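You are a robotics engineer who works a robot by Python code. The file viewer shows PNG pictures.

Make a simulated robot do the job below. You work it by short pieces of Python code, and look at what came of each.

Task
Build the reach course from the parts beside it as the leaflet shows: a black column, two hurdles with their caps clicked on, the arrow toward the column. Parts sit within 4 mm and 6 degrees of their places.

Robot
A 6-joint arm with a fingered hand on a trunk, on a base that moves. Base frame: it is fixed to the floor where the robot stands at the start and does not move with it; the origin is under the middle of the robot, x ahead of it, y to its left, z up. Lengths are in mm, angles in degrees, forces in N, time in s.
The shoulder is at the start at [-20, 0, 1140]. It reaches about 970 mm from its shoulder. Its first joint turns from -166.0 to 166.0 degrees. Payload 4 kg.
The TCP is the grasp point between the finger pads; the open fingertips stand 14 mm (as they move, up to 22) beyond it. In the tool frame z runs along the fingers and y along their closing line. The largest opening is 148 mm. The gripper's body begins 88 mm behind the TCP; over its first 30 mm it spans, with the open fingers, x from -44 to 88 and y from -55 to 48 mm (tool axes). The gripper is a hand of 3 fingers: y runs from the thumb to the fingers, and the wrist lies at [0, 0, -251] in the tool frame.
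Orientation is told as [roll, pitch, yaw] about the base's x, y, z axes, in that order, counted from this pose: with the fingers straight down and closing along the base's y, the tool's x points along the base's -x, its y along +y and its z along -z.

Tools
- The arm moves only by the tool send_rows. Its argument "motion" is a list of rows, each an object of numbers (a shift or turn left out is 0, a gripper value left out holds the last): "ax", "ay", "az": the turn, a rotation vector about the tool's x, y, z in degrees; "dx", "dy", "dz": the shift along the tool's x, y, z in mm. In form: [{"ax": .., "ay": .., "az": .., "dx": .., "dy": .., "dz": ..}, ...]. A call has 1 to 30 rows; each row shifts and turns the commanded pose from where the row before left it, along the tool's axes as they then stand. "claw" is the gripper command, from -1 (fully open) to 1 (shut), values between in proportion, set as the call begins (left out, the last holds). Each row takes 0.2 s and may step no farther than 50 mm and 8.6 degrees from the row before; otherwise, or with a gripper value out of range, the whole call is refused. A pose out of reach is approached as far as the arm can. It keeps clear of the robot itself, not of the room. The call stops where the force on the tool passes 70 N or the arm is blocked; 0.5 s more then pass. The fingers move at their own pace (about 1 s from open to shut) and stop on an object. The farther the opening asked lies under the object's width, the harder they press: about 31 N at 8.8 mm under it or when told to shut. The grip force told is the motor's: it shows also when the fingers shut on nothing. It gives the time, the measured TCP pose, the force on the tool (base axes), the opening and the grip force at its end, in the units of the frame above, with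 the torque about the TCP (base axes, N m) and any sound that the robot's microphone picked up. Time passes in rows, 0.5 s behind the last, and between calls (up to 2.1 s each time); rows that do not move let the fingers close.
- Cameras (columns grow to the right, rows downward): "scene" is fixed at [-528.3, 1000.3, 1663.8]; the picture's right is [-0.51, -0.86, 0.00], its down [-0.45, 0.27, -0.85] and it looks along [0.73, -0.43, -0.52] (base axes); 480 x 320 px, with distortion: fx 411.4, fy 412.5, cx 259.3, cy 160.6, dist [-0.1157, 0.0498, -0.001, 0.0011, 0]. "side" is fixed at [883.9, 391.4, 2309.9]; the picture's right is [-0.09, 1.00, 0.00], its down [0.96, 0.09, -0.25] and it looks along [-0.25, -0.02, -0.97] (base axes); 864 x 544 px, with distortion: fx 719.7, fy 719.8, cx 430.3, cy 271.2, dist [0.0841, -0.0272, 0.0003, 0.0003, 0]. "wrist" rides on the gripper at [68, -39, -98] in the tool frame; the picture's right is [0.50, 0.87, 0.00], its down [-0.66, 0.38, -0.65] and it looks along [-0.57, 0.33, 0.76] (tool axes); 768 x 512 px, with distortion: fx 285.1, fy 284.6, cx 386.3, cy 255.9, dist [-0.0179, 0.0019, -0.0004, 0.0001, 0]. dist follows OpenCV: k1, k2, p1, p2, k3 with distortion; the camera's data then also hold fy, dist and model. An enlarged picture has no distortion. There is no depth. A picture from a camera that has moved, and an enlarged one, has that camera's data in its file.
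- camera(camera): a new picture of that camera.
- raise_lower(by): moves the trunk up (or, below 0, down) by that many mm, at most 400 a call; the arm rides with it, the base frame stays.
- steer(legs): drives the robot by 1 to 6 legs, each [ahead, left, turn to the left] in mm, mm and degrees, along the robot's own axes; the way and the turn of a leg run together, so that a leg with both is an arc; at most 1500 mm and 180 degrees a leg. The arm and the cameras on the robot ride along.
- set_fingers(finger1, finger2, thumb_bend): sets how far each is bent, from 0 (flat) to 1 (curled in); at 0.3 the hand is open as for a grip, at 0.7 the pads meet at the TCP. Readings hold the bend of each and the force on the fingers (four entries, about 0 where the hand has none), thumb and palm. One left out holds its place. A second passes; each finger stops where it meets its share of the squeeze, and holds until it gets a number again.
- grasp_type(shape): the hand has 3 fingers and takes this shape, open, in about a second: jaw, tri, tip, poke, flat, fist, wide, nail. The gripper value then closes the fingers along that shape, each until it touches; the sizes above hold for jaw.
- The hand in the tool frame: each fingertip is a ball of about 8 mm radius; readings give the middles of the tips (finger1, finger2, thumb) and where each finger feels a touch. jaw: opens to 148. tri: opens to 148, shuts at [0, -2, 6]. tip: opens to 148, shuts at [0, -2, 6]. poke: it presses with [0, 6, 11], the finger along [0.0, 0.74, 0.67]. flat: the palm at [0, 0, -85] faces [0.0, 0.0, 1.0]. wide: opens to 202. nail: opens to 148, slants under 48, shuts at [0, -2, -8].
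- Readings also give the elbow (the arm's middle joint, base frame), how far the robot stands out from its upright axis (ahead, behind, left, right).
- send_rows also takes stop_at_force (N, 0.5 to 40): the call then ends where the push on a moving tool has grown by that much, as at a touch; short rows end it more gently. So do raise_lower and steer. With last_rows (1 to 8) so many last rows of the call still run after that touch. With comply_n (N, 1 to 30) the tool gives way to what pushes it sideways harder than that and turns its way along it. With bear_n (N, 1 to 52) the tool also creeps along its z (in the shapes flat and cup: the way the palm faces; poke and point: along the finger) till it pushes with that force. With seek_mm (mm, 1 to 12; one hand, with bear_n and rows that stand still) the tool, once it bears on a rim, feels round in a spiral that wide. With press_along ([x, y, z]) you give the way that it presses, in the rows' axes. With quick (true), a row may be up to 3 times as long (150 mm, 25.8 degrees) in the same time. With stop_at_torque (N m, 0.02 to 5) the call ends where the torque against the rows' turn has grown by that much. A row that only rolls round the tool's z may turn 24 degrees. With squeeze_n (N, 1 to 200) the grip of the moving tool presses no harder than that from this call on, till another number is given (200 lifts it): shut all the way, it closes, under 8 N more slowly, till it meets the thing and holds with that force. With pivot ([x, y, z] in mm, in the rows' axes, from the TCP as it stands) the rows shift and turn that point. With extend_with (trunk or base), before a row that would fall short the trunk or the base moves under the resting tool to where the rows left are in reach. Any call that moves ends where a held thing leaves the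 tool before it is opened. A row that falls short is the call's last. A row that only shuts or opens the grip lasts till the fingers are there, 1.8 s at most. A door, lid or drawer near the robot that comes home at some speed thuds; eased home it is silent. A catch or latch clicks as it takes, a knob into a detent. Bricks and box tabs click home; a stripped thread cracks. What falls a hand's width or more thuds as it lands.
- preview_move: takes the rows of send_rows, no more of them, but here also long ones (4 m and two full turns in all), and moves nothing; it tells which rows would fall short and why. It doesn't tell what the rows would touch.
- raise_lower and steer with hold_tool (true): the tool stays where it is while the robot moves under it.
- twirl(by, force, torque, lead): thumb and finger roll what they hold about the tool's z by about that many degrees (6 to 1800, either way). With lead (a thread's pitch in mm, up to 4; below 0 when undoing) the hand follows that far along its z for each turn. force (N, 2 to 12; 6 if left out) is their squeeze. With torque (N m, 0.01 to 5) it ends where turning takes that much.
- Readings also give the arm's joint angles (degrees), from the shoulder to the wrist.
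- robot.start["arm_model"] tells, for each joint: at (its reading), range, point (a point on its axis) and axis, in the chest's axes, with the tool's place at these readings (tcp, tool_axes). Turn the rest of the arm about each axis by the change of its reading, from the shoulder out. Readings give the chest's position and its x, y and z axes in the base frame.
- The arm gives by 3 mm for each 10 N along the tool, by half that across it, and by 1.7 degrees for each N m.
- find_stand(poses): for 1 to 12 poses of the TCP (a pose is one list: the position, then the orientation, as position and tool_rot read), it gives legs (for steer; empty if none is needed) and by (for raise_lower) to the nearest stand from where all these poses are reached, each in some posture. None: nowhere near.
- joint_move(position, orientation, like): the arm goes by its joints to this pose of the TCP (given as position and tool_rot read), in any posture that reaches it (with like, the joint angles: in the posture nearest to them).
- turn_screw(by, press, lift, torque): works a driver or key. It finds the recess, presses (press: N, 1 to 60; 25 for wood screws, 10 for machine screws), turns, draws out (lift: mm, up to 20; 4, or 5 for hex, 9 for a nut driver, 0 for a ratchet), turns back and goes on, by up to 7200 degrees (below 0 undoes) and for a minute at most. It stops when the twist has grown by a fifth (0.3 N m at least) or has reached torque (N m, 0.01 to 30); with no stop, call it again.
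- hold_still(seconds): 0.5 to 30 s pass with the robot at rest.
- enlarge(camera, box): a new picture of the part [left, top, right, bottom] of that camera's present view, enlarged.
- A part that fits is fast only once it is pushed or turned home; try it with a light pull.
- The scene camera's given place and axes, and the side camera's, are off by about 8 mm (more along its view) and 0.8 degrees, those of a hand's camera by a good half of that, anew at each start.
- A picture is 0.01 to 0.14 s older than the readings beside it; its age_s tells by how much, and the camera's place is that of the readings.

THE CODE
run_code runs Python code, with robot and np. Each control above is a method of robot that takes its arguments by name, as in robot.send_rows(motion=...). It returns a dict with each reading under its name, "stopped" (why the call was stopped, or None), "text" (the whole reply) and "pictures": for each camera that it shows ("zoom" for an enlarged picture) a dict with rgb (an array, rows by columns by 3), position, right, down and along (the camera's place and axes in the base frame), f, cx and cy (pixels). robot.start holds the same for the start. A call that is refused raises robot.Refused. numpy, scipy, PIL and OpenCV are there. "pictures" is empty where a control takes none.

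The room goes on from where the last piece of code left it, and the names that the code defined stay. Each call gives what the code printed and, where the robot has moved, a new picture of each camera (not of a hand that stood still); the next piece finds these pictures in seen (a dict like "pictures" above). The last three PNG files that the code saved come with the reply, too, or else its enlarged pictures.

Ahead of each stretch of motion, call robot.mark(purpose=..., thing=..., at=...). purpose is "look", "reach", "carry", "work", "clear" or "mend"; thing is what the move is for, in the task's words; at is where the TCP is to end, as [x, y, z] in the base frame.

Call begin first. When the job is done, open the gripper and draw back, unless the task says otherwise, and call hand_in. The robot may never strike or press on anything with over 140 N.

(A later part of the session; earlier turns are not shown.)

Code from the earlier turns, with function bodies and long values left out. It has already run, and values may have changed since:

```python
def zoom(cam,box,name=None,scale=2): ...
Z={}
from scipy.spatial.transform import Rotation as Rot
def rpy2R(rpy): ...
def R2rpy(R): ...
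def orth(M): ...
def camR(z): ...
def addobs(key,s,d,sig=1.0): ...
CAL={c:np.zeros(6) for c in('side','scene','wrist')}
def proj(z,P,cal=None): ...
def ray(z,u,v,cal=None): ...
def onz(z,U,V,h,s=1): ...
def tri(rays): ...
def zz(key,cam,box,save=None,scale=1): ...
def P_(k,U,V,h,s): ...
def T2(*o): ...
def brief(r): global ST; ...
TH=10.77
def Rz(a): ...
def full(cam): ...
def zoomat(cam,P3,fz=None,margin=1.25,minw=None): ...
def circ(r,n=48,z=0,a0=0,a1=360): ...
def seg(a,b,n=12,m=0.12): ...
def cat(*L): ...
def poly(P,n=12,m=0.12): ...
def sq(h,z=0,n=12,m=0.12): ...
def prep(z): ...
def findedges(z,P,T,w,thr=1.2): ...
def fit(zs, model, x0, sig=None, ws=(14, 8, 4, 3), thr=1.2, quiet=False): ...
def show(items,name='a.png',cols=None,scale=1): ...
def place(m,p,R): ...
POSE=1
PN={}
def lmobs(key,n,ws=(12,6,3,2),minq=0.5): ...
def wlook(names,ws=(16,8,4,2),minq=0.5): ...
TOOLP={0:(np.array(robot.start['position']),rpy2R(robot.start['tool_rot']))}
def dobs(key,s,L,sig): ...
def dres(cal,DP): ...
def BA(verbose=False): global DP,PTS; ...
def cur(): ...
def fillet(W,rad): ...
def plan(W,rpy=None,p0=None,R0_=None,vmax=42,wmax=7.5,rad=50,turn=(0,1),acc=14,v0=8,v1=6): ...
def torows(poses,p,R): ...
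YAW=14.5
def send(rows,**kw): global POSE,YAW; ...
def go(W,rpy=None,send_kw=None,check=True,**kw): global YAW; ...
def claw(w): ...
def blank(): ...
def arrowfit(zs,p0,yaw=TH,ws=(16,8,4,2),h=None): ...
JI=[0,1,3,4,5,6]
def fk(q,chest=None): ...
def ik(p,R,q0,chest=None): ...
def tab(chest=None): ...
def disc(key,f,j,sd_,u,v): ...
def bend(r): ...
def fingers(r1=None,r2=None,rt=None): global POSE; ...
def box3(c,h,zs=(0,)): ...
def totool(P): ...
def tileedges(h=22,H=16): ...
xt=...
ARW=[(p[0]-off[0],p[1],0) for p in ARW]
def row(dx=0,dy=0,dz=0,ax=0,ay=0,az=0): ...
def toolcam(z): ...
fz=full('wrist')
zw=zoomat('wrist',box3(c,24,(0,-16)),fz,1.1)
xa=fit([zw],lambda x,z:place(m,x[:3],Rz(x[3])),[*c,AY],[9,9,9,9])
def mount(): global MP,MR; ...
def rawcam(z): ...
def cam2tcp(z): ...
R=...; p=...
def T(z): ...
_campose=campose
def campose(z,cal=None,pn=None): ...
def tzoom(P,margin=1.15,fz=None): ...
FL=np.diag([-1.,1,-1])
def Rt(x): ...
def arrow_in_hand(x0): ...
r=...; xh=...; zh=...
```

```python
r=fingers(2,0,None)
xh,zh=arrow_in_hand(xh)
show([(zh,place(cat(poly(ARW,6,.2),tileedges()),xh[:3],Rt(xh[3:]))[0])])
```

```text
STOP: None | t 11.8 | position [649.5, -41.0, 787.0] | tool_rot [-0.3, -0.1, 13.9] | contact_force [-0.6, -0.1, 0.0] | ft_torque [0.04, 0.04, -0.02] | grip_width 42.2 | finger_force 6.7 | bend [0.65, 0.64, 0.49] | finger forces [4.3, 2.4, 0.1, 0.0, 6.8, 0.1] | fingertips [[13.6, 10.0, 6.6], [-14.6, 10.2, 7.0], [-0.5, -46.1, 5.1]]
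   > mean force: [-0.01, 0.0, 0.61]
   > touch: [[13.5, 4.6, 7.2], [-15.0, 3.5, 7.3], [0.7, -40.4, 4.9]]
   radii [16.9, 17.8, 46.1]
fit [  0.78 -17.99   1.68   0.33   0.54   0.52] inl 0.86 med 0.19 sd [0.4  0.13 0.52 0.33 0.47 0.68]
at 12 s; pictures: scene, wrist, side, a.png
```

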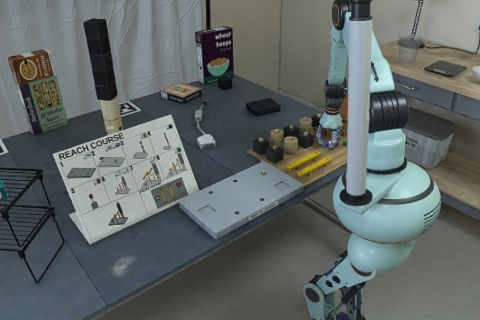

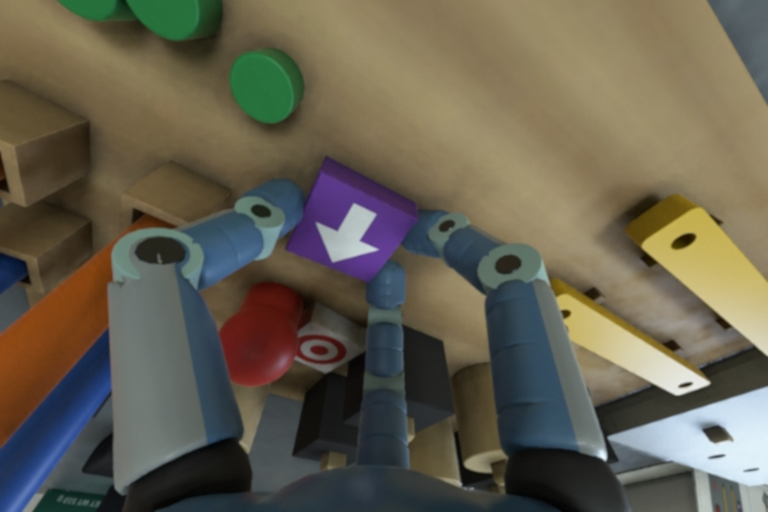

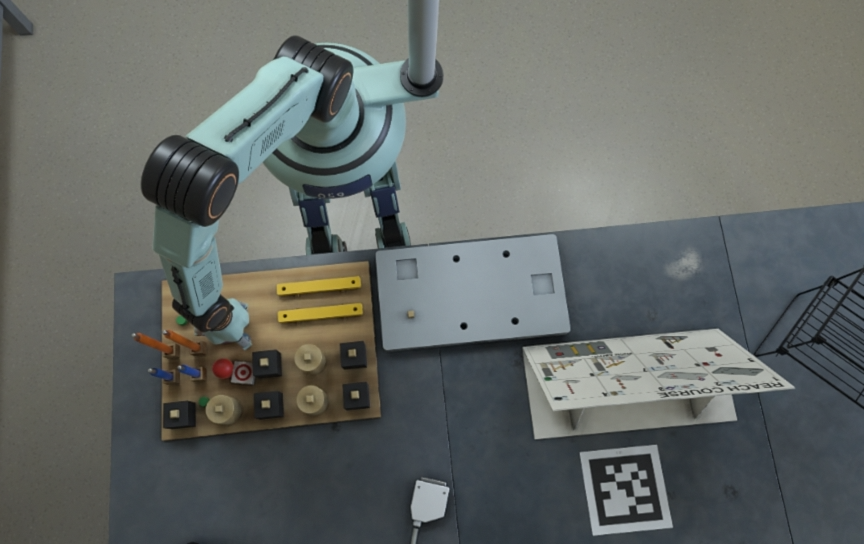

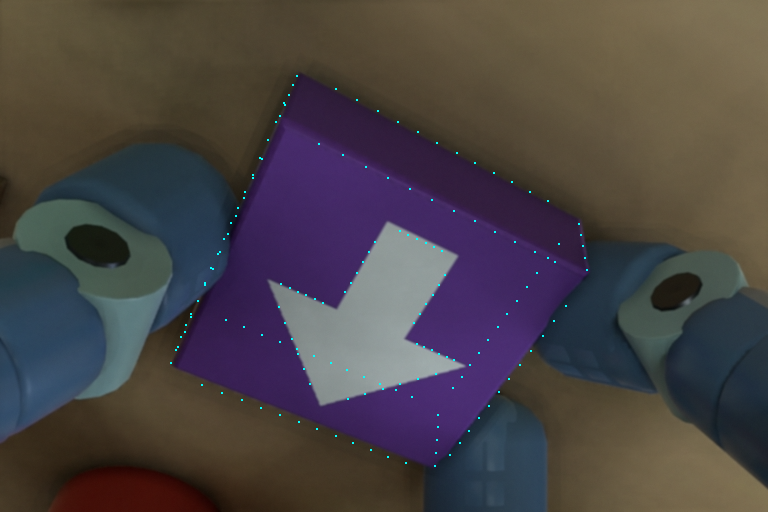

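```python
for n in('H1','H2','H3','H4','PT','PA','stud'): print(n,(PTS[n]-PTS['H1'])@Rz(TH))
print('TH',np.degrees(np.arctan2(*(PTS['H2']-PTS['H1']+PTS['H4']-PTS['H3'])[[1,0]])),np.degrees(np.arctan2(*(PTS['PA']-PTS['PT'])[[1,0]])))
CMD=[np.array([649.0,-41.1,786.6]),rpy2R([-0.2,-0.1,13.95])]
def cur(): return CMD[0].copy(),CMD[1].copy()
def meas(): return np.array(ST['position'],float),rpy2R(ST['tool_rot'])
def blend(k=0.25):
    p,R=meas(); CMD[0]=CMD[0]+k*(p-CMD[0]); CMD[1]=Rot.from_rotvec(k*Rot.from_matrix(R@CMD[1].T).as_rotvec()).as_matrix()@CMD[1]
def send(rows,free=True,**kw):
    global POSE,YAW
    r=robot.send_rows(motion=rows,**kw); POSE+=1; brief(r)
    for w in rows:
        CMD[0]=CMD[0]+CMD[1]@[w['dx'],w['dy'],w['dz']]; CMD[1]=CMD[1]@Rot.from_rotvec([w['ax'],w['ay'],w['az']],degrees=True).as_matrix()
    e=np.array(r['position'])-CMD[0]; print('   e',e,Rot.from_matrix(meas()[1]@CMD[1].T).as_rotvec(degrees=True),'q',np.round(r['joint angles'])[JI])
    if r['stopped'] or not free or np.linalg.norm(e)>4: blend(1.0)
    else: blend()
    y=r['tool_rot'][2]; YAW=y+360*np.round((YAW-y)/360)
    return r
def go(W,rpy=None,send_kw=None,check=False,**kw):
    global YAW
    rows,poses,y=plan(W,rpy,**kw); assert len(rows)<=30,len(rows)
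    if check:
        t=robot.preview_move(motion=rows)['text'].split('\n')[0]; print('preview:',t[:300]); assert 'every row' in t
    print(len(rows),'rows',end=' '); YAW=y
    return send(rows,**(send_kw or {}))
def tcp_for(P,hp,yaw): return np.asarray(P)-rpy2R([0,0,yaw])@np.asarray(hp)
yaw=TH-90-xh[3]
g=tcp_for(PTS['PA']+[0,0,16+9],xh[:3],yaw); p,_=cur()
robot.mark(purpose='carry',thing='arrow tile',at=[round(g[0]),round(g[1]),800])
r=go([[p[0],p[1]+2,850],[610,130,870],[g[0],g[1],860],g],[0,0,yaw],check=True,turn=(0.17,0.88),rad=[35,80,40])
```

```text
H1 [0. 0. 0.]
H2 [149.98   0.1    0.  ]
H3 [  0.02 110.03   0.  ]
H4 [149.94 110.17   0.  ]
PT [  13.25 -109.95    0.  ]
PA [ 75.03 180.05   0.  ]
stud [ 115.06 -110.16   11.63]
TH 10.816710487007274 88.74399536228704
preview: every row is in reach
21 rows STOP: None | t 16.5 | position [510.6, 606.0, 813.7] | tool_rot [-0.1, -0.1, -79.6] | contact_force [0.4, -0.4, -0.4] | ft_torque [-0.02, -0.02, -0.04] | grip_width 42.0 | finger_force 6.4 | bend [0.65, 0.63, 0.49] | finger forces [4.1, 2.5, 0.0, 0.0, 6.5, 0.0] | fingertips [[13.6, 10.0, 6.6], [-15.1, 10.7, 7.2], [-0.2, -45.7, 5.0]]
   > touch: [[13.3, 3.4, 7.4], [-16.1, 4.9, 7.7], [-1.0, -39.6, 4.4]]
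   > joints allow a turn about the tool's z of: [110.0, -230.0]
   e [ 1.27  1.32 -0.89] [-0.12  0.08 -0.04] q [-46.  50.  92.  -8.  35.  57.]
at 16 s; pictures: scene, wrist, side
```

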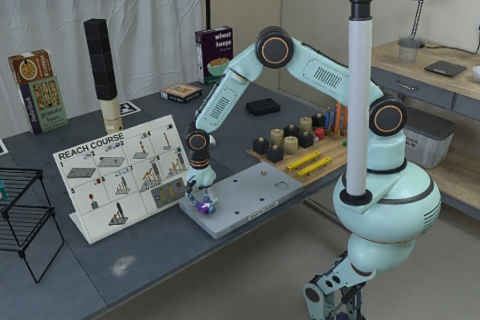

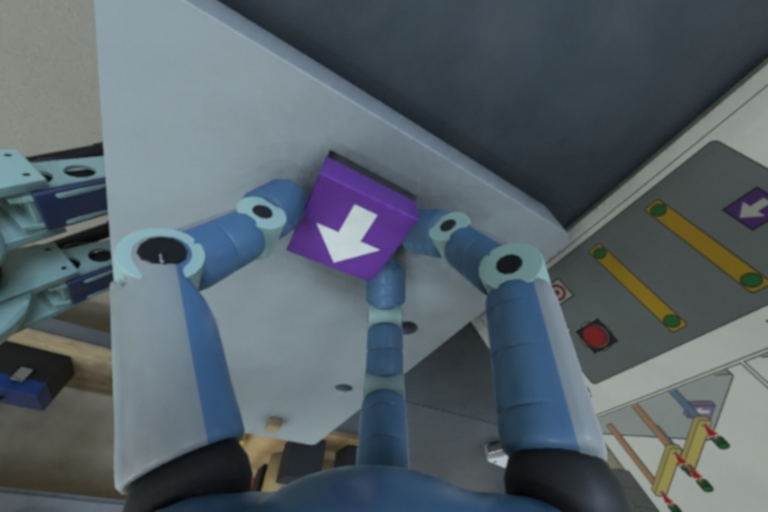

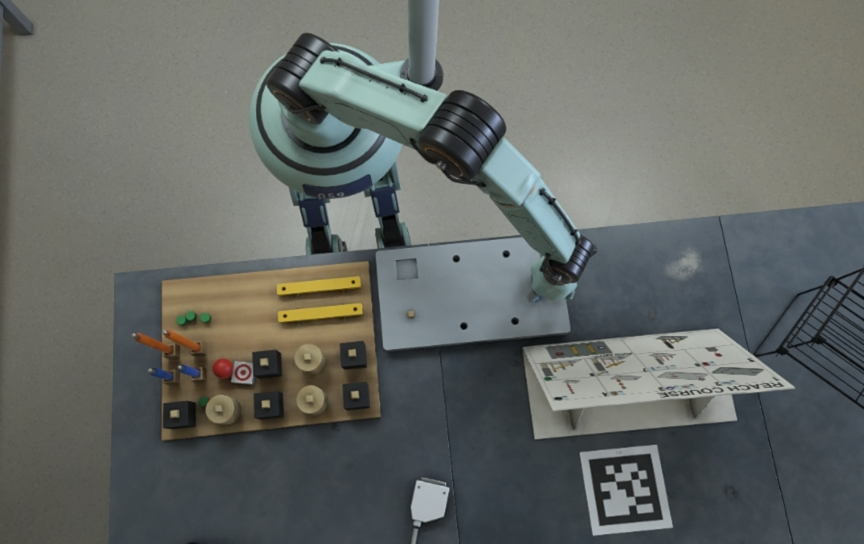

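```python
TH=10.81;U=Rz(TH)[:,0];V=Rz(TH)[:,1]
PL=dict(H1=(0,0),H2=(150,0),H3=(0,110),H4=(150,110),PT=(13.25,-110),PA=(75,180),stud=(115,-110))
PO=np.mean([PTS[n]-Rz(TH)@[*PL[n],0] for n in('H1','H2','H3','H4','PA')],0); print(PO)
def pw(n,h=0): return PO+Rz(TH)@[*PL[n],h]
def outline(e): return [seg((e[0],e[2],0),(e[0],e[3],0),40,.04),seg((e[1],e[2],0),(e[1],e[3],0),40,.04),seg((e[0],e[2],0),(e[1],e[2],0),30,.06),seg((e[0],e[3],0),(e[1],e[3],0),30,.06)]
print([(onz(Z[k],a,b,PO[2],1.5)-PO)@Rz(TH) for k,a,b in[('s5',400,61),('s5',238,400),('s6',995,380),('s6',700,757)]])
EO=fit([Z['s5'],Z['s6'],Z['c3']],lambda e,z:place(cat(*outline(e)),PO,Rz(TH)),[-33,183,-160,220],ws=(8,4,2))
def sh(m,c): return m[0]+[c[0],c[1],0],m[1]
def plate_init():
    p,R=cur(); return R.T@(PO-p),R.T@Rz(TH)
def plate_fit(items,ref,ws=(20,12,6,3),sig=(1.5,1.5,1.5,.2,.2,.2)):
    # items: (picture, edges in plate frame); returns the plate's origin and axes in the tool frame
    o,Q=plate_init(); rf=np.array([*PL[ref],0.]); c0=o+Q@rf
    def pose(x):
        Q2=Rot.from_rotvec(x[3:],degrees=True).as_matrix()@Q; return c0+x[:3]-Q2@rf,Q2
    for z,m in items: z['m']=m
    x=fit([z for z,_ in items],lambda x,z:place(z['m'],*pose(x)),np.zeros(6),sig,ws=ws)
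    return pose(x)
o,Q=plate_init(); fz=full('wrist')
mA=sh(cat(seg((-22.8,22.8,0),(22.8,22.8,0),20),seg((22.8,22.8,0),(-22.8,22.8,0),4)),PL['PA'])
za=tzoom(box3(xh[:3],26,(0,26)),1.1,fz)
zb=tzoom(place(cat(sh(circ(9),PL['H4']),sh(circ(9),PL['H2'])),o,Q)[0],1.3,fz)
zf=T(fz)
xh,zh=arrow_in_hand(xh)
allm=cat(*outline(EO),sh(sq(22.8),PL['PA']),*[sh(circ(8.08),PL[n]) for n in('H1','H2','H3','H4')])
show([(z,place(allm,o,Q)[0]) for z in(za,zb,zf)])
```

```text
[451.48 411.3  787.91]
[array([ -34.42, -115.68,    0.  ]), array([  67.68, -174.25,    0.  ]), array([ 72.85, 224.96,   0.  ]), array([184.06, 115.44,   0.  ])]
fit [ -34.76  184.86 -113.05  224.91] inl 0.64 med 0.14 sd [0.06 0.06 1.05 0.08]
fit [  1.3  -17.52   1.05   0.92   1.63   0.46] inl 0.81 med 0.41 sd [0.34 0.12 0.45 0.45 0.64 0.47]
at 16 s; pictures: a.png
```

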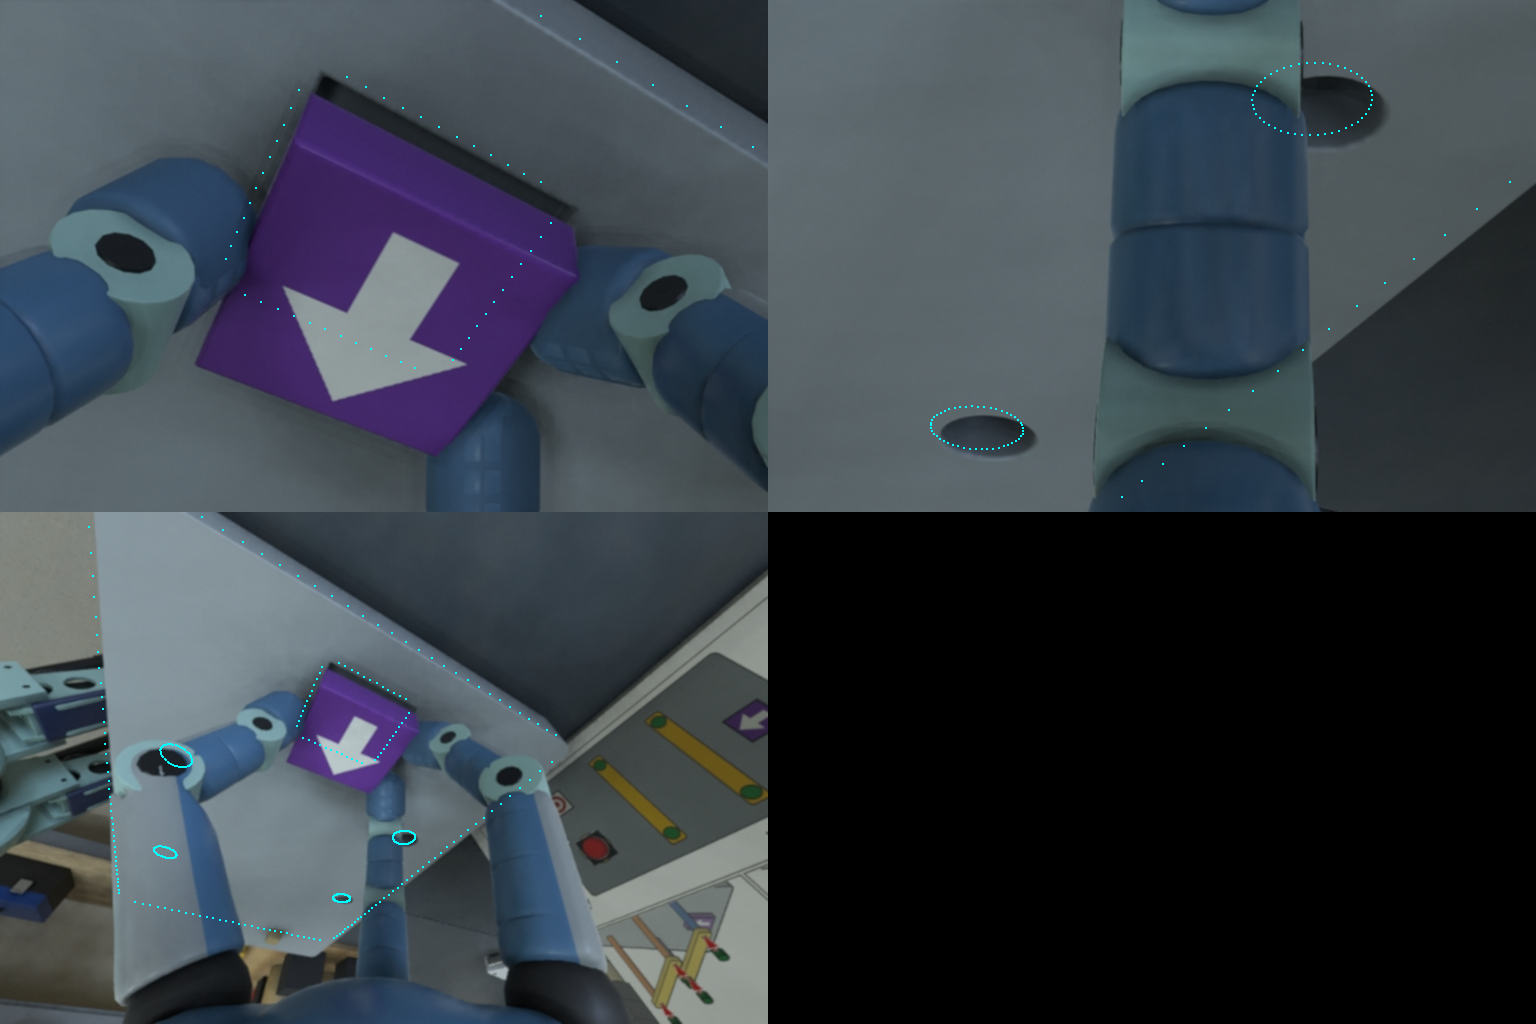

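```python
EO=[-34.85,184.85,-174.85,224.85]
# refine the arrow's outline from the earlier top view
def arw(s): return [(s[0],-s[1],0),(s[2],-s[1],0),(s[2],-s[3],0),(s[4],0,0),(s[2],s[3],0),(s[2],s[1],0),(s[0],s[1],0)]
zs=Z['s1']; a0=PTS['arrow']
xs=fit([zs],lambda x,z:place(cat(seg((-22,-22,0),(22,-22,0)),seg((-22,-22,0),(-22,22,0)),seg((22,-22,-16),(22,22,-16)),seg((22,22,-16),(-22,22,-16))),np.array([x[0],x[1],a0[2]]),Rz(TH)),a0[:2],ws=(5,3,2))
sA=fit([zs],lambda s,z:place(poly(arw(s),8,.2),np.r_[xs,a0[2]],Rz(TH)),[-16,5.2,-.6,15.2,17.6],ws=(6,3,2))
ARW=arw(sA)
def facing(h,H,x,R,n=14):
    # the edges of an upright box (top at 0) that the wrist camera can see
    c=R.T@(MP-x[:3]); L=[sq(h,0,n)]
    for ax in(0,1):
        for s in(-1,1):
            if s*c[ax]>h+2:
                a=[0,0,-H];b=[0,0,-H];a[ax]=b[ax]=s*h;a[1-ax]=-h;b[1-ax]=h;L.append(seg(a,b,n))
    return cat(*L)
def tile_in_hand(x0,deco,z=None,ws=(10,6,3,2)):
    x0=np.array(x0,float); z=z or tzoom(box3(x0[:3],24,(0,16)))
    m=cat(deco,facing(21.85,16,x0,Rt(x0[3:])))
    x=fit([z],lambda x,z:place(m,x[:3],Rt(x[3:])),x0,[9,9,9,9,2,2],ws=ws); return x,z,place(m,x[:3],Rt(x[3:]))[0]
xh,zh,Pm=tile_in_hand(xh,poly(ARW,8,.2))
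mA=sh(cat(seg((-22.8,22.8,0),(22.8,22.8,0),30),seg((-22.8,22.8,0),(-22.8,10,0),6)),PL['PA'])
ol=outline(EO)
o,Q=plate_fit([(za,cat(mA,seg((20,EO[3],0),(130,EO[3],0),30))),(zb,cat(sh(circ(8.08),PL['H2']),sh(circ(8.08),PL['H4']),seg((EO[1],-20,0),(EO[1],110,0),30))),(zf,cat(ol[0],ol[3]))],'PA',ws=(24,14,8,4,3))
def report(x,ref,H,dyaw):
    R=Rt(x[3:]); b=x[:3]+R@[0,0,-H]; rel=Q.T@(b-o)-[*PL[ref],0]
    e=Rot.from_matrix(Q.T@R@Rz(-dyaw)).as_rotvec(degrees=True); print('bottom rel. to place (plate axes)',rel,'turn',e); return rel,e
rel,e=report(xh,'PA',16,-90)
allm=cat(*ol,sh(sq(22.8),PL['PA']),*[sh(circ(8.08),PL[n]) for n in('H1','H2','H3','H4')])
show([(za,np.vstack([place(allm,o,Q)[0],Pm])),(zb,place(allm,o,Q)[0])])
```

```text
fit [557.44 -56.58] inl 0.75 med 0.61 sd [0.31 0.12]
fit [-16.1    5.23  -0.14  15.33  17.7 ] inl 1.00 med 0.38 sd [0.13 0.49 0.09 0.59 0.6 ]
fit [  0.05 -17.09   3.19   0.62   1.16   0.79] inl 0.72 med 0.41 sd [0.09 0.05 0.15 0.16 0.24 0.26]
fit [-0.69  1.89 -1.04 -0.15  0.19 -0.21] inl 0.68 med 0.33 sd [0.05 0.11 0.12 0.07 0.04 0.03]
bottom rel. to place (plate axes) [-0.83  0.46  6.24] turn [0.58 1.33 0.03]
at 16 s; pictures: a.png
```

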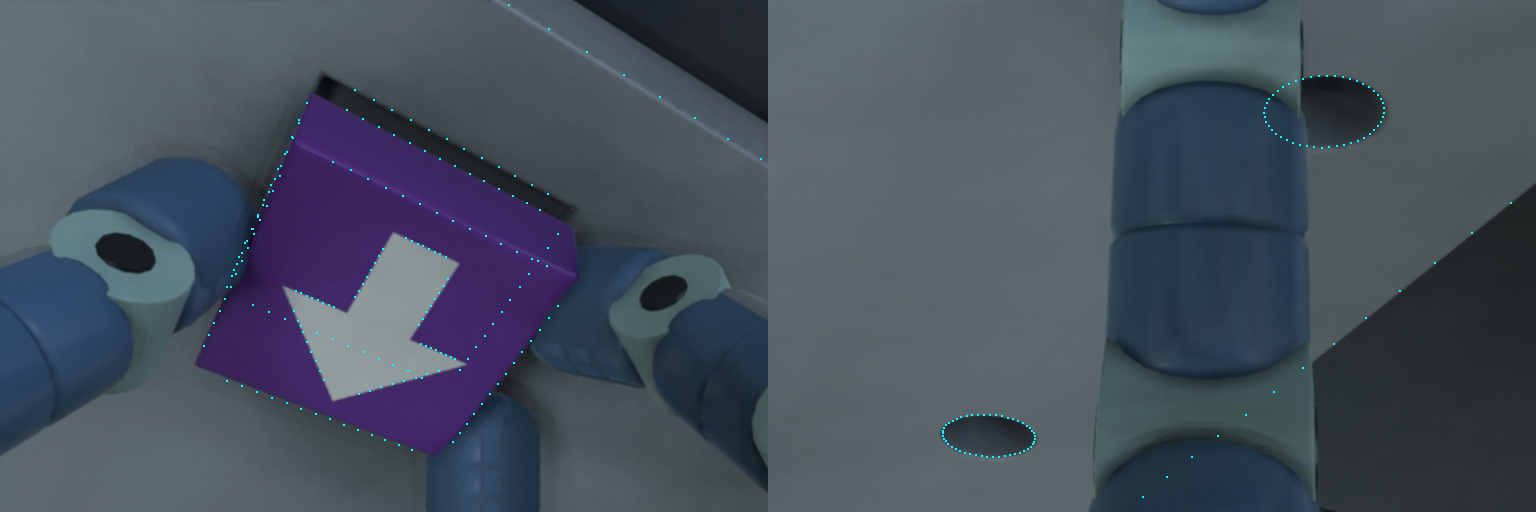

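```python
def campose(z,cal=None,pn=None):
    if z['cam']=='tool': return MP,MR
    if z['cam']=='fix': return z['p_'],z['Rf_']
    return _campose(z,cal)
def truepose(o,Q):
    R=Rz(TH)@Q.T; return PO-R@o,R
def WF(z,tp):
    w=dict(z); w['cam']='fix'; w['p_']=tp[0]+tp[1]@MP; w['Rf_']=tp[1]@MR; return w
def Rw(x): return Rot.from_rotvec(np.radians([x[1],x[2],0])).as_matrix()@Rz(x[0])
def boxvis(h,H,c,cam,n=14,hy=None):
    # visible outline of a box with chamfer c, top at z=0; cam in the box's frame
    hh=[h,hy or h]; L=[]
    for ax in(0,1):
        for s in(-1,1):
            def e(off,z):
                a=[0,0,z];b=[0,0,z];a[ax]=b[ax]=s*off;a[1-ax]=-hh[1-ax];b[1-ax]=hh[1-ax];return seg(a,b,n)
            d=s*cam[ax]-hh[ax]
            if d>1: L.append(e(hh[ax]-0.3*c,-0.3*c)); L.append(e(hh[ax],-H+c) if d<cam[2]+H else e(hh[ax]-c,-H))
            else:
                an=np.arctan2(-d,cam[2]); L.append(e(hh[ax]-c+c*np.cos(an),-c+c*np.sin(an)))
    for sx in(-1,1):
        for sy in(-1,1):
            vx=sx*cam[0]>hh[0];vy=sy*cam[1]>hh[1]
            if vx!=vy: L.append(seg((sx*(hh[0]-.3*c),sy*(hh[1]-.3*c),0),(sx*(hh[0]-.3*c),sy*(hh[1]-.3*c),-H),max(4,int(n*H/2/h))))
    return cat(*L)
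def partfit(zs,mfun,x0,sig=(5,5,5,5,1.5,1.5),ws=(10,6,3,2),quiet=False):
    x0=np.array(x0,float)
    for z in zs: z['m']=mfun(Rw(x0[3:]).T@(campose(z)[0]-x0[:3]),z)
    x=fit(zs,lambda x,z:place(z['m'],x[:3],Rw(x[3:])),x0,sig,ws=ws,quiet=quiet)
    return x,[(z,place(z['m'],x[:3],Rw(x[3:]))[0]) for z in zs]
tp=truepose(o,Q); print(tp[0],R2rpy(tp[1]),CMD[0])
c0=tp[0]+tp[1]@xh[:3]
zc=zoomat('scene',box3(c0,30,(0,-25)))
arrowm=lambda cam,z:cat(poly(ARW,8,.2),boxvis(22,16,1.0,cam))
x,it=partfit([WF(zh,tp),zc],arrowm,[*c0,TH-90,0,0])
def relp(x,ref,H): 
    r=(x[:3]+Rw(x[3:])@[0,0,-H]-pw(ref))@Rz(TH); print('bottom rel (u,v,z)',r,'yaw',x[3]-TH,'tilt',x[4:]); return r
relp(x,'PA',16); print('in hand',(x[:3]-tp[0])@tp[1])
x1,_=partfit([WF(zh,tp)],arrowm,[*c0,TH-90,0,0]); relp(x1,'PA',16)
it[1]=(zc,np.vstack([it[1][1],place(allm,PO,Rz(TH))[0]]))
show(it[:1],'a.png'); show(it[1:],'b.png',scale=2)
```

```text
[507.72 605.38 813.29] [ -0.18  -0.22 -79.78] [509.64 605.01 814.37]
fit [490.56 602.92 810.98 -79.17   1.37   1.62] inl 0.86 med 0.26 sd [0.04 0.06 0.09 0.11 0.14 0.18]
bottom rel (u,v,z) [-1.04  1.35  7.08] yaw -89.9761448907568 tilt [1.37 1.62]
in hand [  0.63 -17.32   2.36]
fit [490.57 602.93 810.96 -79.2    1.3    1.69] inl 0.90 med 0.19 sd [0.04 0.07 0.12 0.11 0.17 0.2 ]
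bottom rel (u,v,z) [-1.06  1.33  7.06] yaw -90.00867289294578 tilt [1.3  1.69]
at 16 s; pictures: a.png, b.png
```

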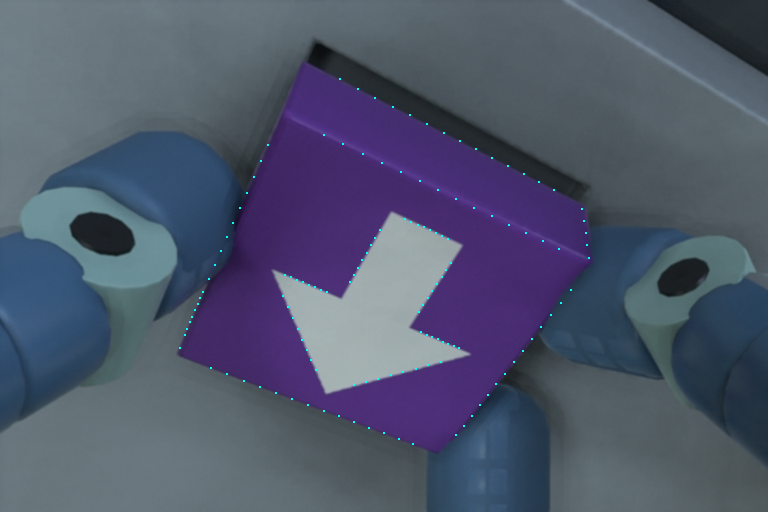

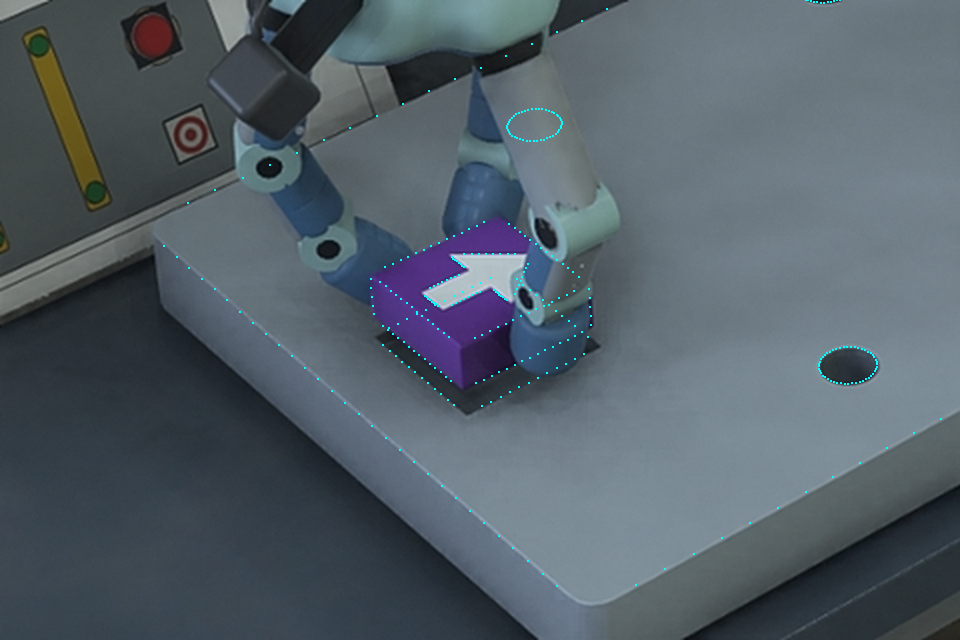

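```python
def wrows(L):
    # rows from shifts given in table axes (u,v,z)
    _,R=cur(); return [row(*(R.T@Rz(TH)@np.array(d,float))) for d in L]
r=send(wrows([(1.05,-1.35,-2),(0,0,-2.5),(0,0,-2),(0,0,-2),(0,0,-1.5),(0,0,-1)]),stop_at_force=3)
def look_PA():
    global o,Q,tp,za,zb,zf
    o,Q=plate_init(); fz=full('wrist'); zf=T(fz)
    za=tzoom(box3(xh[:3],26,(0,22)),1.1,fz)
    zb=tzoom(place(cat(sh(circ(9),PL['H4']),sh(circ(9),PL['H2'])),o,Q)[0],1.3,fz)
    o,Q=plate_fit([(za,cat(seg((20,EO[3],0),(130,EO[3],0),30))),(zb,cat(sh(circ(8.08),PL['H2']),sh(circ(8.08),PL['H4']),seg((EO[1],-20,0),(EO[1],110,0),30))),(zf,cat(ol[0],ol[3]))],'PA',ws=(24,14,8,4,3))
    tp=truepose(o,Q); print(tp[0],R2rpy(tp[1]))
look_PA()
c0=tp[0]+tp[1]@[0.63,-17.32,2.36]; zc=zoomat('scene',box3(c0,30,(0,-25)))
x,it=partfit([WF(za,tp),zc],arrowm,[*c0,TH-90,1,1]); relp(x,'PA',16)
show([(WF(za,tp),np.vstack([it[0][1],place(allm,PO,Rz(TH))[0]])),(zc,None)])
```

```text
STOP: stopped in row 6: the force on the tool changed by as much as was asked; the commanded pose now lies on the row's line, as far along as the tool got | t 18.1 | position [509.5, 603.8, 806.6] | tool_rot [-0.1, 0.0, -79.6] | contact_force [0.9, 0.6, 2.5] | ft_torque [-0.04, 0.04, 0.0] | grip_width 42.5 | finger_force 3.6 | bend [0.65, 0.64, 0.51] | finger forces [2.8, 1.7, 0.0, 0.0, 2.8, 0.0] | fingertips [[14.1, 8.7, 7.5], [-16.0, 9.6, 7.2], [0.0, -47.1, 7.3]]
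   > touch: [[14.3, 3.5, 7.1], [-16.2, 3.0, 6.7], [-0.2, -41.0, 7.6]]
   > joints allow a turn about the tool's z of: [110.0, -230.0]
   > stopped in row 6: the force on the tool changed by as much as was asked; the commanded pose now lies on the row's line, as far along as the tool got
   e [-1.43 -0.08  3.23] [ 0.01  0.08 -0.03] q [-46.  50.  92.  -8.  34.  57.]
fit [-0.15  0.61 -0.32  0.01  0.06 -0.07] inl 0.73 med 0.42 sd [0.06 0.13 0.09 0.06 0.03 0.04]
[508.87 603.84 806.28] [ -0.09  -0.06 -79.67]
fit [489.97 601.28 803.81 -78.7    1.73  -0.42] inl 0.82 med 0.41 sd [0.05 0.07 0.11 0.14 0.17 0.21]
bottom rel (u,v,z) [-1.36 -0.16 -0.1 ] yaw -89.50613937683056 tilt [ 1.73 -0.42]
at 18 s; pictures: scene, wrist, side, a.png
```

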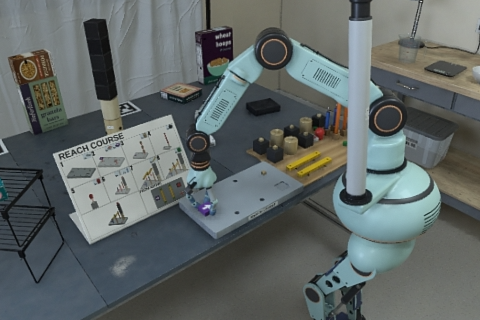

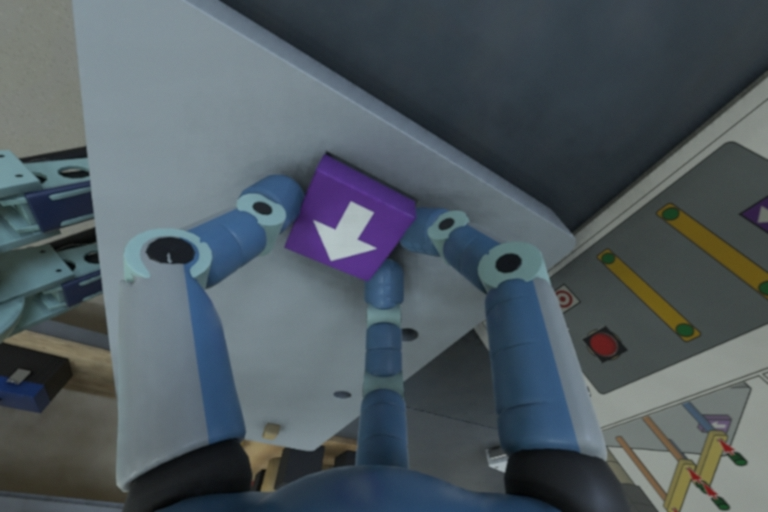

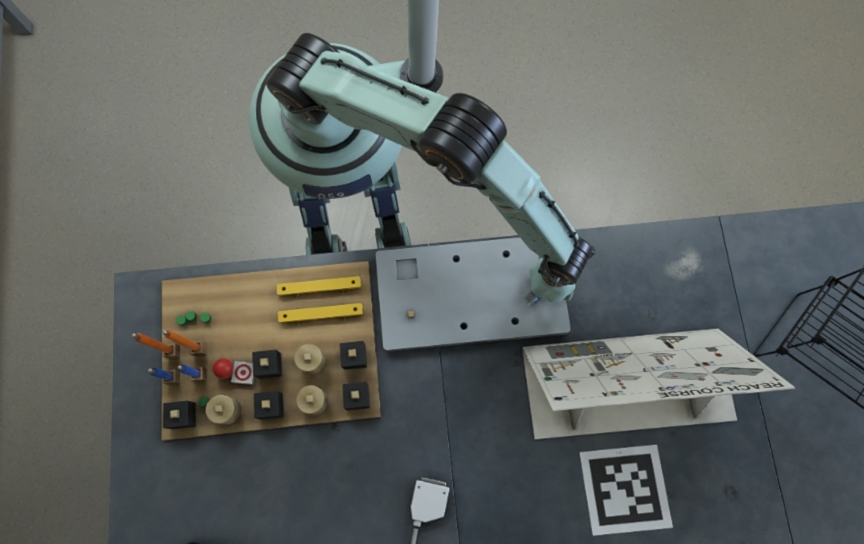

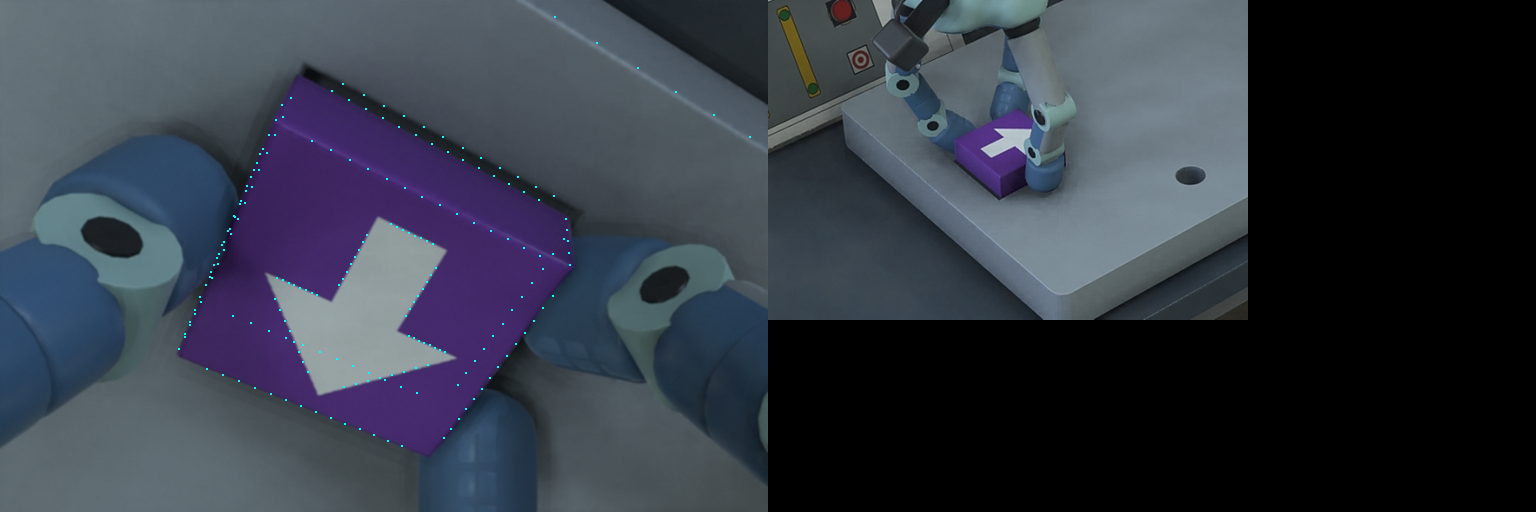

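```python
r=send(wrows([(1.4,0.1,0.8),(0,0,0),(0,0,-1.2),(0,0,-1.2),(0,0,-1.2),(0,0,-0.9)]),stop_at_force=4)
look_PA()
c0=tp[0]+tp[1]@[0.63,-18.5,2.36]; zc=zoomat('scene',box3(c0,30,(0,-25)))
x,it=partfit([WF(za,tp),zc],arrowm,[*c0,TH-90,1,0]); relp(x,'PA',16)
show([(WF(za,tp),np.vstack([it[0][1],place(allm,PO,Rz(TH))[0]])),(zc,None)])
```

```text
STOP: stopped in row 6: the force on the tool changed by as much as was asked; the commanded pose now lies on the row's line, as far along as the tool got | t 20.0 | position [512.3, 603.7, 805.2] | tool_rot [-0.1, 0.0, -79.6] | contact_force [-0.3, -1.2, -0.1] | ft_torque [0.02, 0.01, -0.01] | grip_width 41.8 | finger_force 7.9 | bend [0.65, 0.65, 0.51] | finger forces [5.0, 3.5, 0.1, 0.1, 7.4, 0.0] | fingertips [[14.0, 7.7, 7.0], [-13.7, 8.5, 5.9], [0.0, -47.1, 7.3]]
   > touch: [[14.8, 3.7, 9.1], [-14.2, 3.7, 6.0], [0.3, -40.9, 7.5]]
   > joints allow a turn about the tool's z of: [110.0, -230.0]
   > stopped in row 6: the force on the tool changed by as much as was asked; the commanded pose now lies on the row's line, as far along as the tool got
   e [ 1.44 -0.46  2.3 ] [0. 0. 0.] q [-46.  50.  91.  -8.  34.  57.]
fit [-0.68  2.24 -0.23  0.03  0.05 -0.06] inl 0.70 med 0.41 sd [0.06 0.13 0.09 0.06 0.03 0.04]
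[509.97 603.96 804.98] [ -0.07  -0.05 -79.66]
fit [490.92 602.05 802.54 -77.14   0.88  -1.76] inl 0.80 med 0.31 sd [0.05 0.07 0.11 0.15 0.16 0.23]
bottom rel (u,v,z) [ 0.04  0.11 -1.36] yaw -87.94651605536231 tilt [ 0.88 -1.76]
at 20 s; pictures: scene, wrist, side, a.png
```

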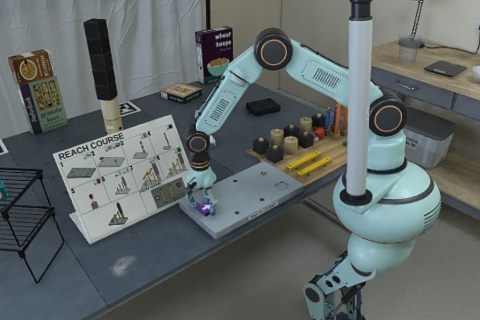

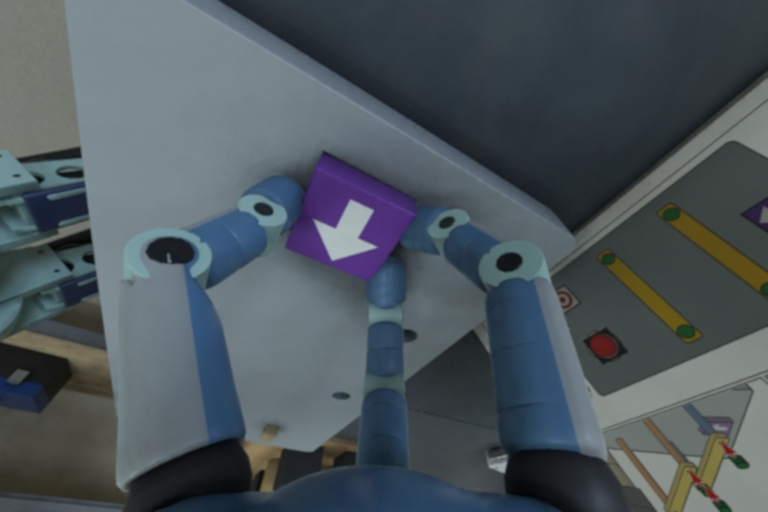

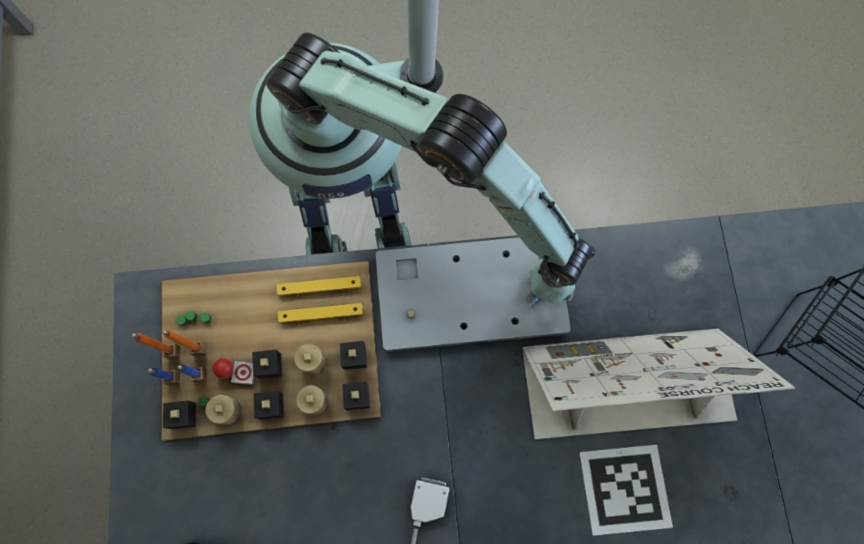

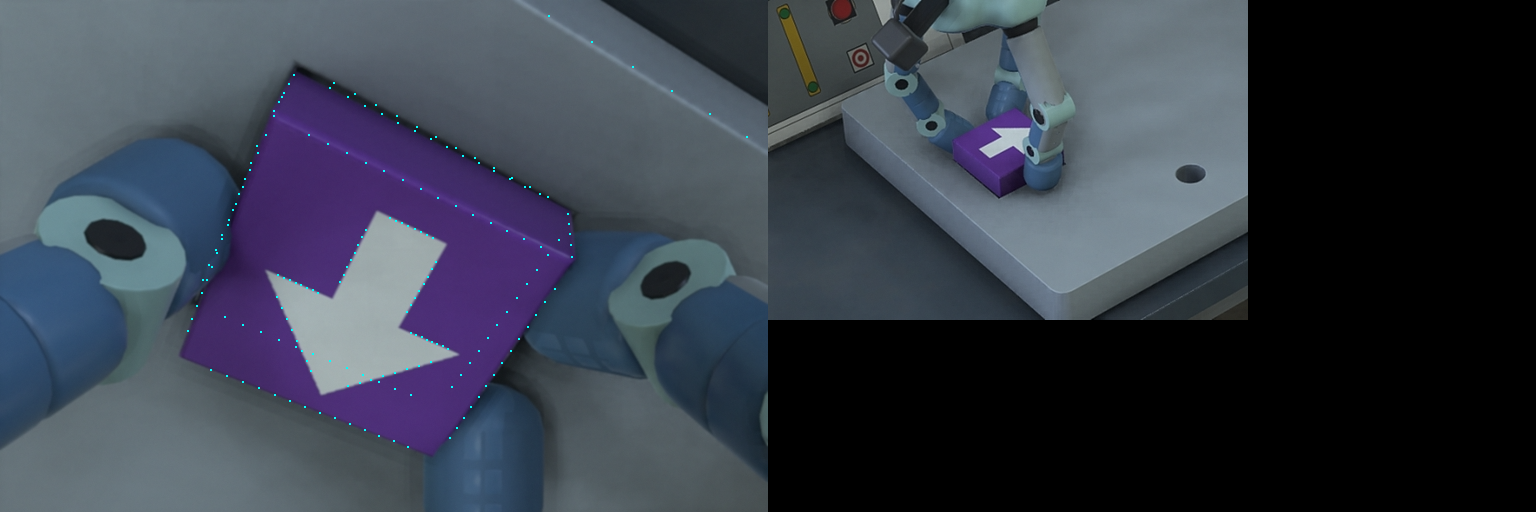

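```python
CMD[0]=tp[0].copy()
r=send([row(-0.45,0,0.3,0,0,1.4),row(0,0,1.0),row(0,0,1.0)],stop_at_force=5)
look_PA()
c0=tp[0]+tp[1]@[0.63,-18.5,2.36]; zc=zoomat('scene',box3(c0,30,(0,-25)))
x,it=partfit([WF(za,tp),zc],arrowm,[*c0,TH-89,1,-1]); rr=relp(x,'PA',16)
if rr[2]<-2.3:
    robot.mark(purpose='clear',thing='arrow tile',at=[510,604,860])
    r=fingers(30,30,56)
    look_PA(); zc=zoomat('scene',box3(c0,30,(0,-25)))
    x,it=partfit([WF(za,tp),zc],arrowm,[*pw('PA',10),TH-90,0,0],ws=(20,12,6,3,2)); relp(x,'PA',16)
show([(WF(za,tp),it[0][1]),(zc,None)])
```

```text
STOP: stopped in row 3: the force on the tool changed by as much as was asked; the commanded pose now lies on the row's line, as far along as the tool got | t 21.4 | position [512.4, 603.5, 805.3] | tool_rot [0.0, 0.0, -80.9] | contact_force [-0.8, 0.3, 1.4] | ft_torque [0.06, 0.0, 0.01] | grip_width 41.8 | finger_force 8.5 | bend [0.65, 0.66, 0.48] | finger forces [5.1, 4.0, 0.0, 0.0, 7.8, 0.0] | fingertips [[14.8, 9.2, 7.5], [-12.8, 10.2, 6.2], [0.3, -46.6, 4.8]]
   > touch: [[14.3, 4.2, 9.1], [-13.6, 4.0, 5.0], [-0.2, -39.9, 4.2]]
   > joints allow a turn about the tool's z of: [110.0, -230.0]
   > stopped in row 3: the force on the tool changed by as much as was asked; the commanded pose now lies on the row's line, as far along as the tool got
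   e [ 2.36 -0.02  2.62] [ 0.02 -0.1   0.1 ] q [-46.  50.  91.  -8.  34.  58.]
fit [-0.67  2.35 -0.29  0.02 -0.02 -0.04] inl 0.66 med 0.49 sd [0.06 0.15 0.09 0.07 0.04 0.05]
[509.97 603.77 805.02] [  0.02   0.02 -80.94]
fit [491.64 602.73 803.75 -78.11  -0.47   0.65] inl 0.77 med 0.39 sd [0.05 0.08 0.12 0.15 0.19 0.25]
bottom rel (u,v,z) [ 0.14  0.4  -0.15] yaw -88.92332990132427 tilt [-0.47  0.65]
at 21 s; pictures: scene, wrist, side, a.png
```

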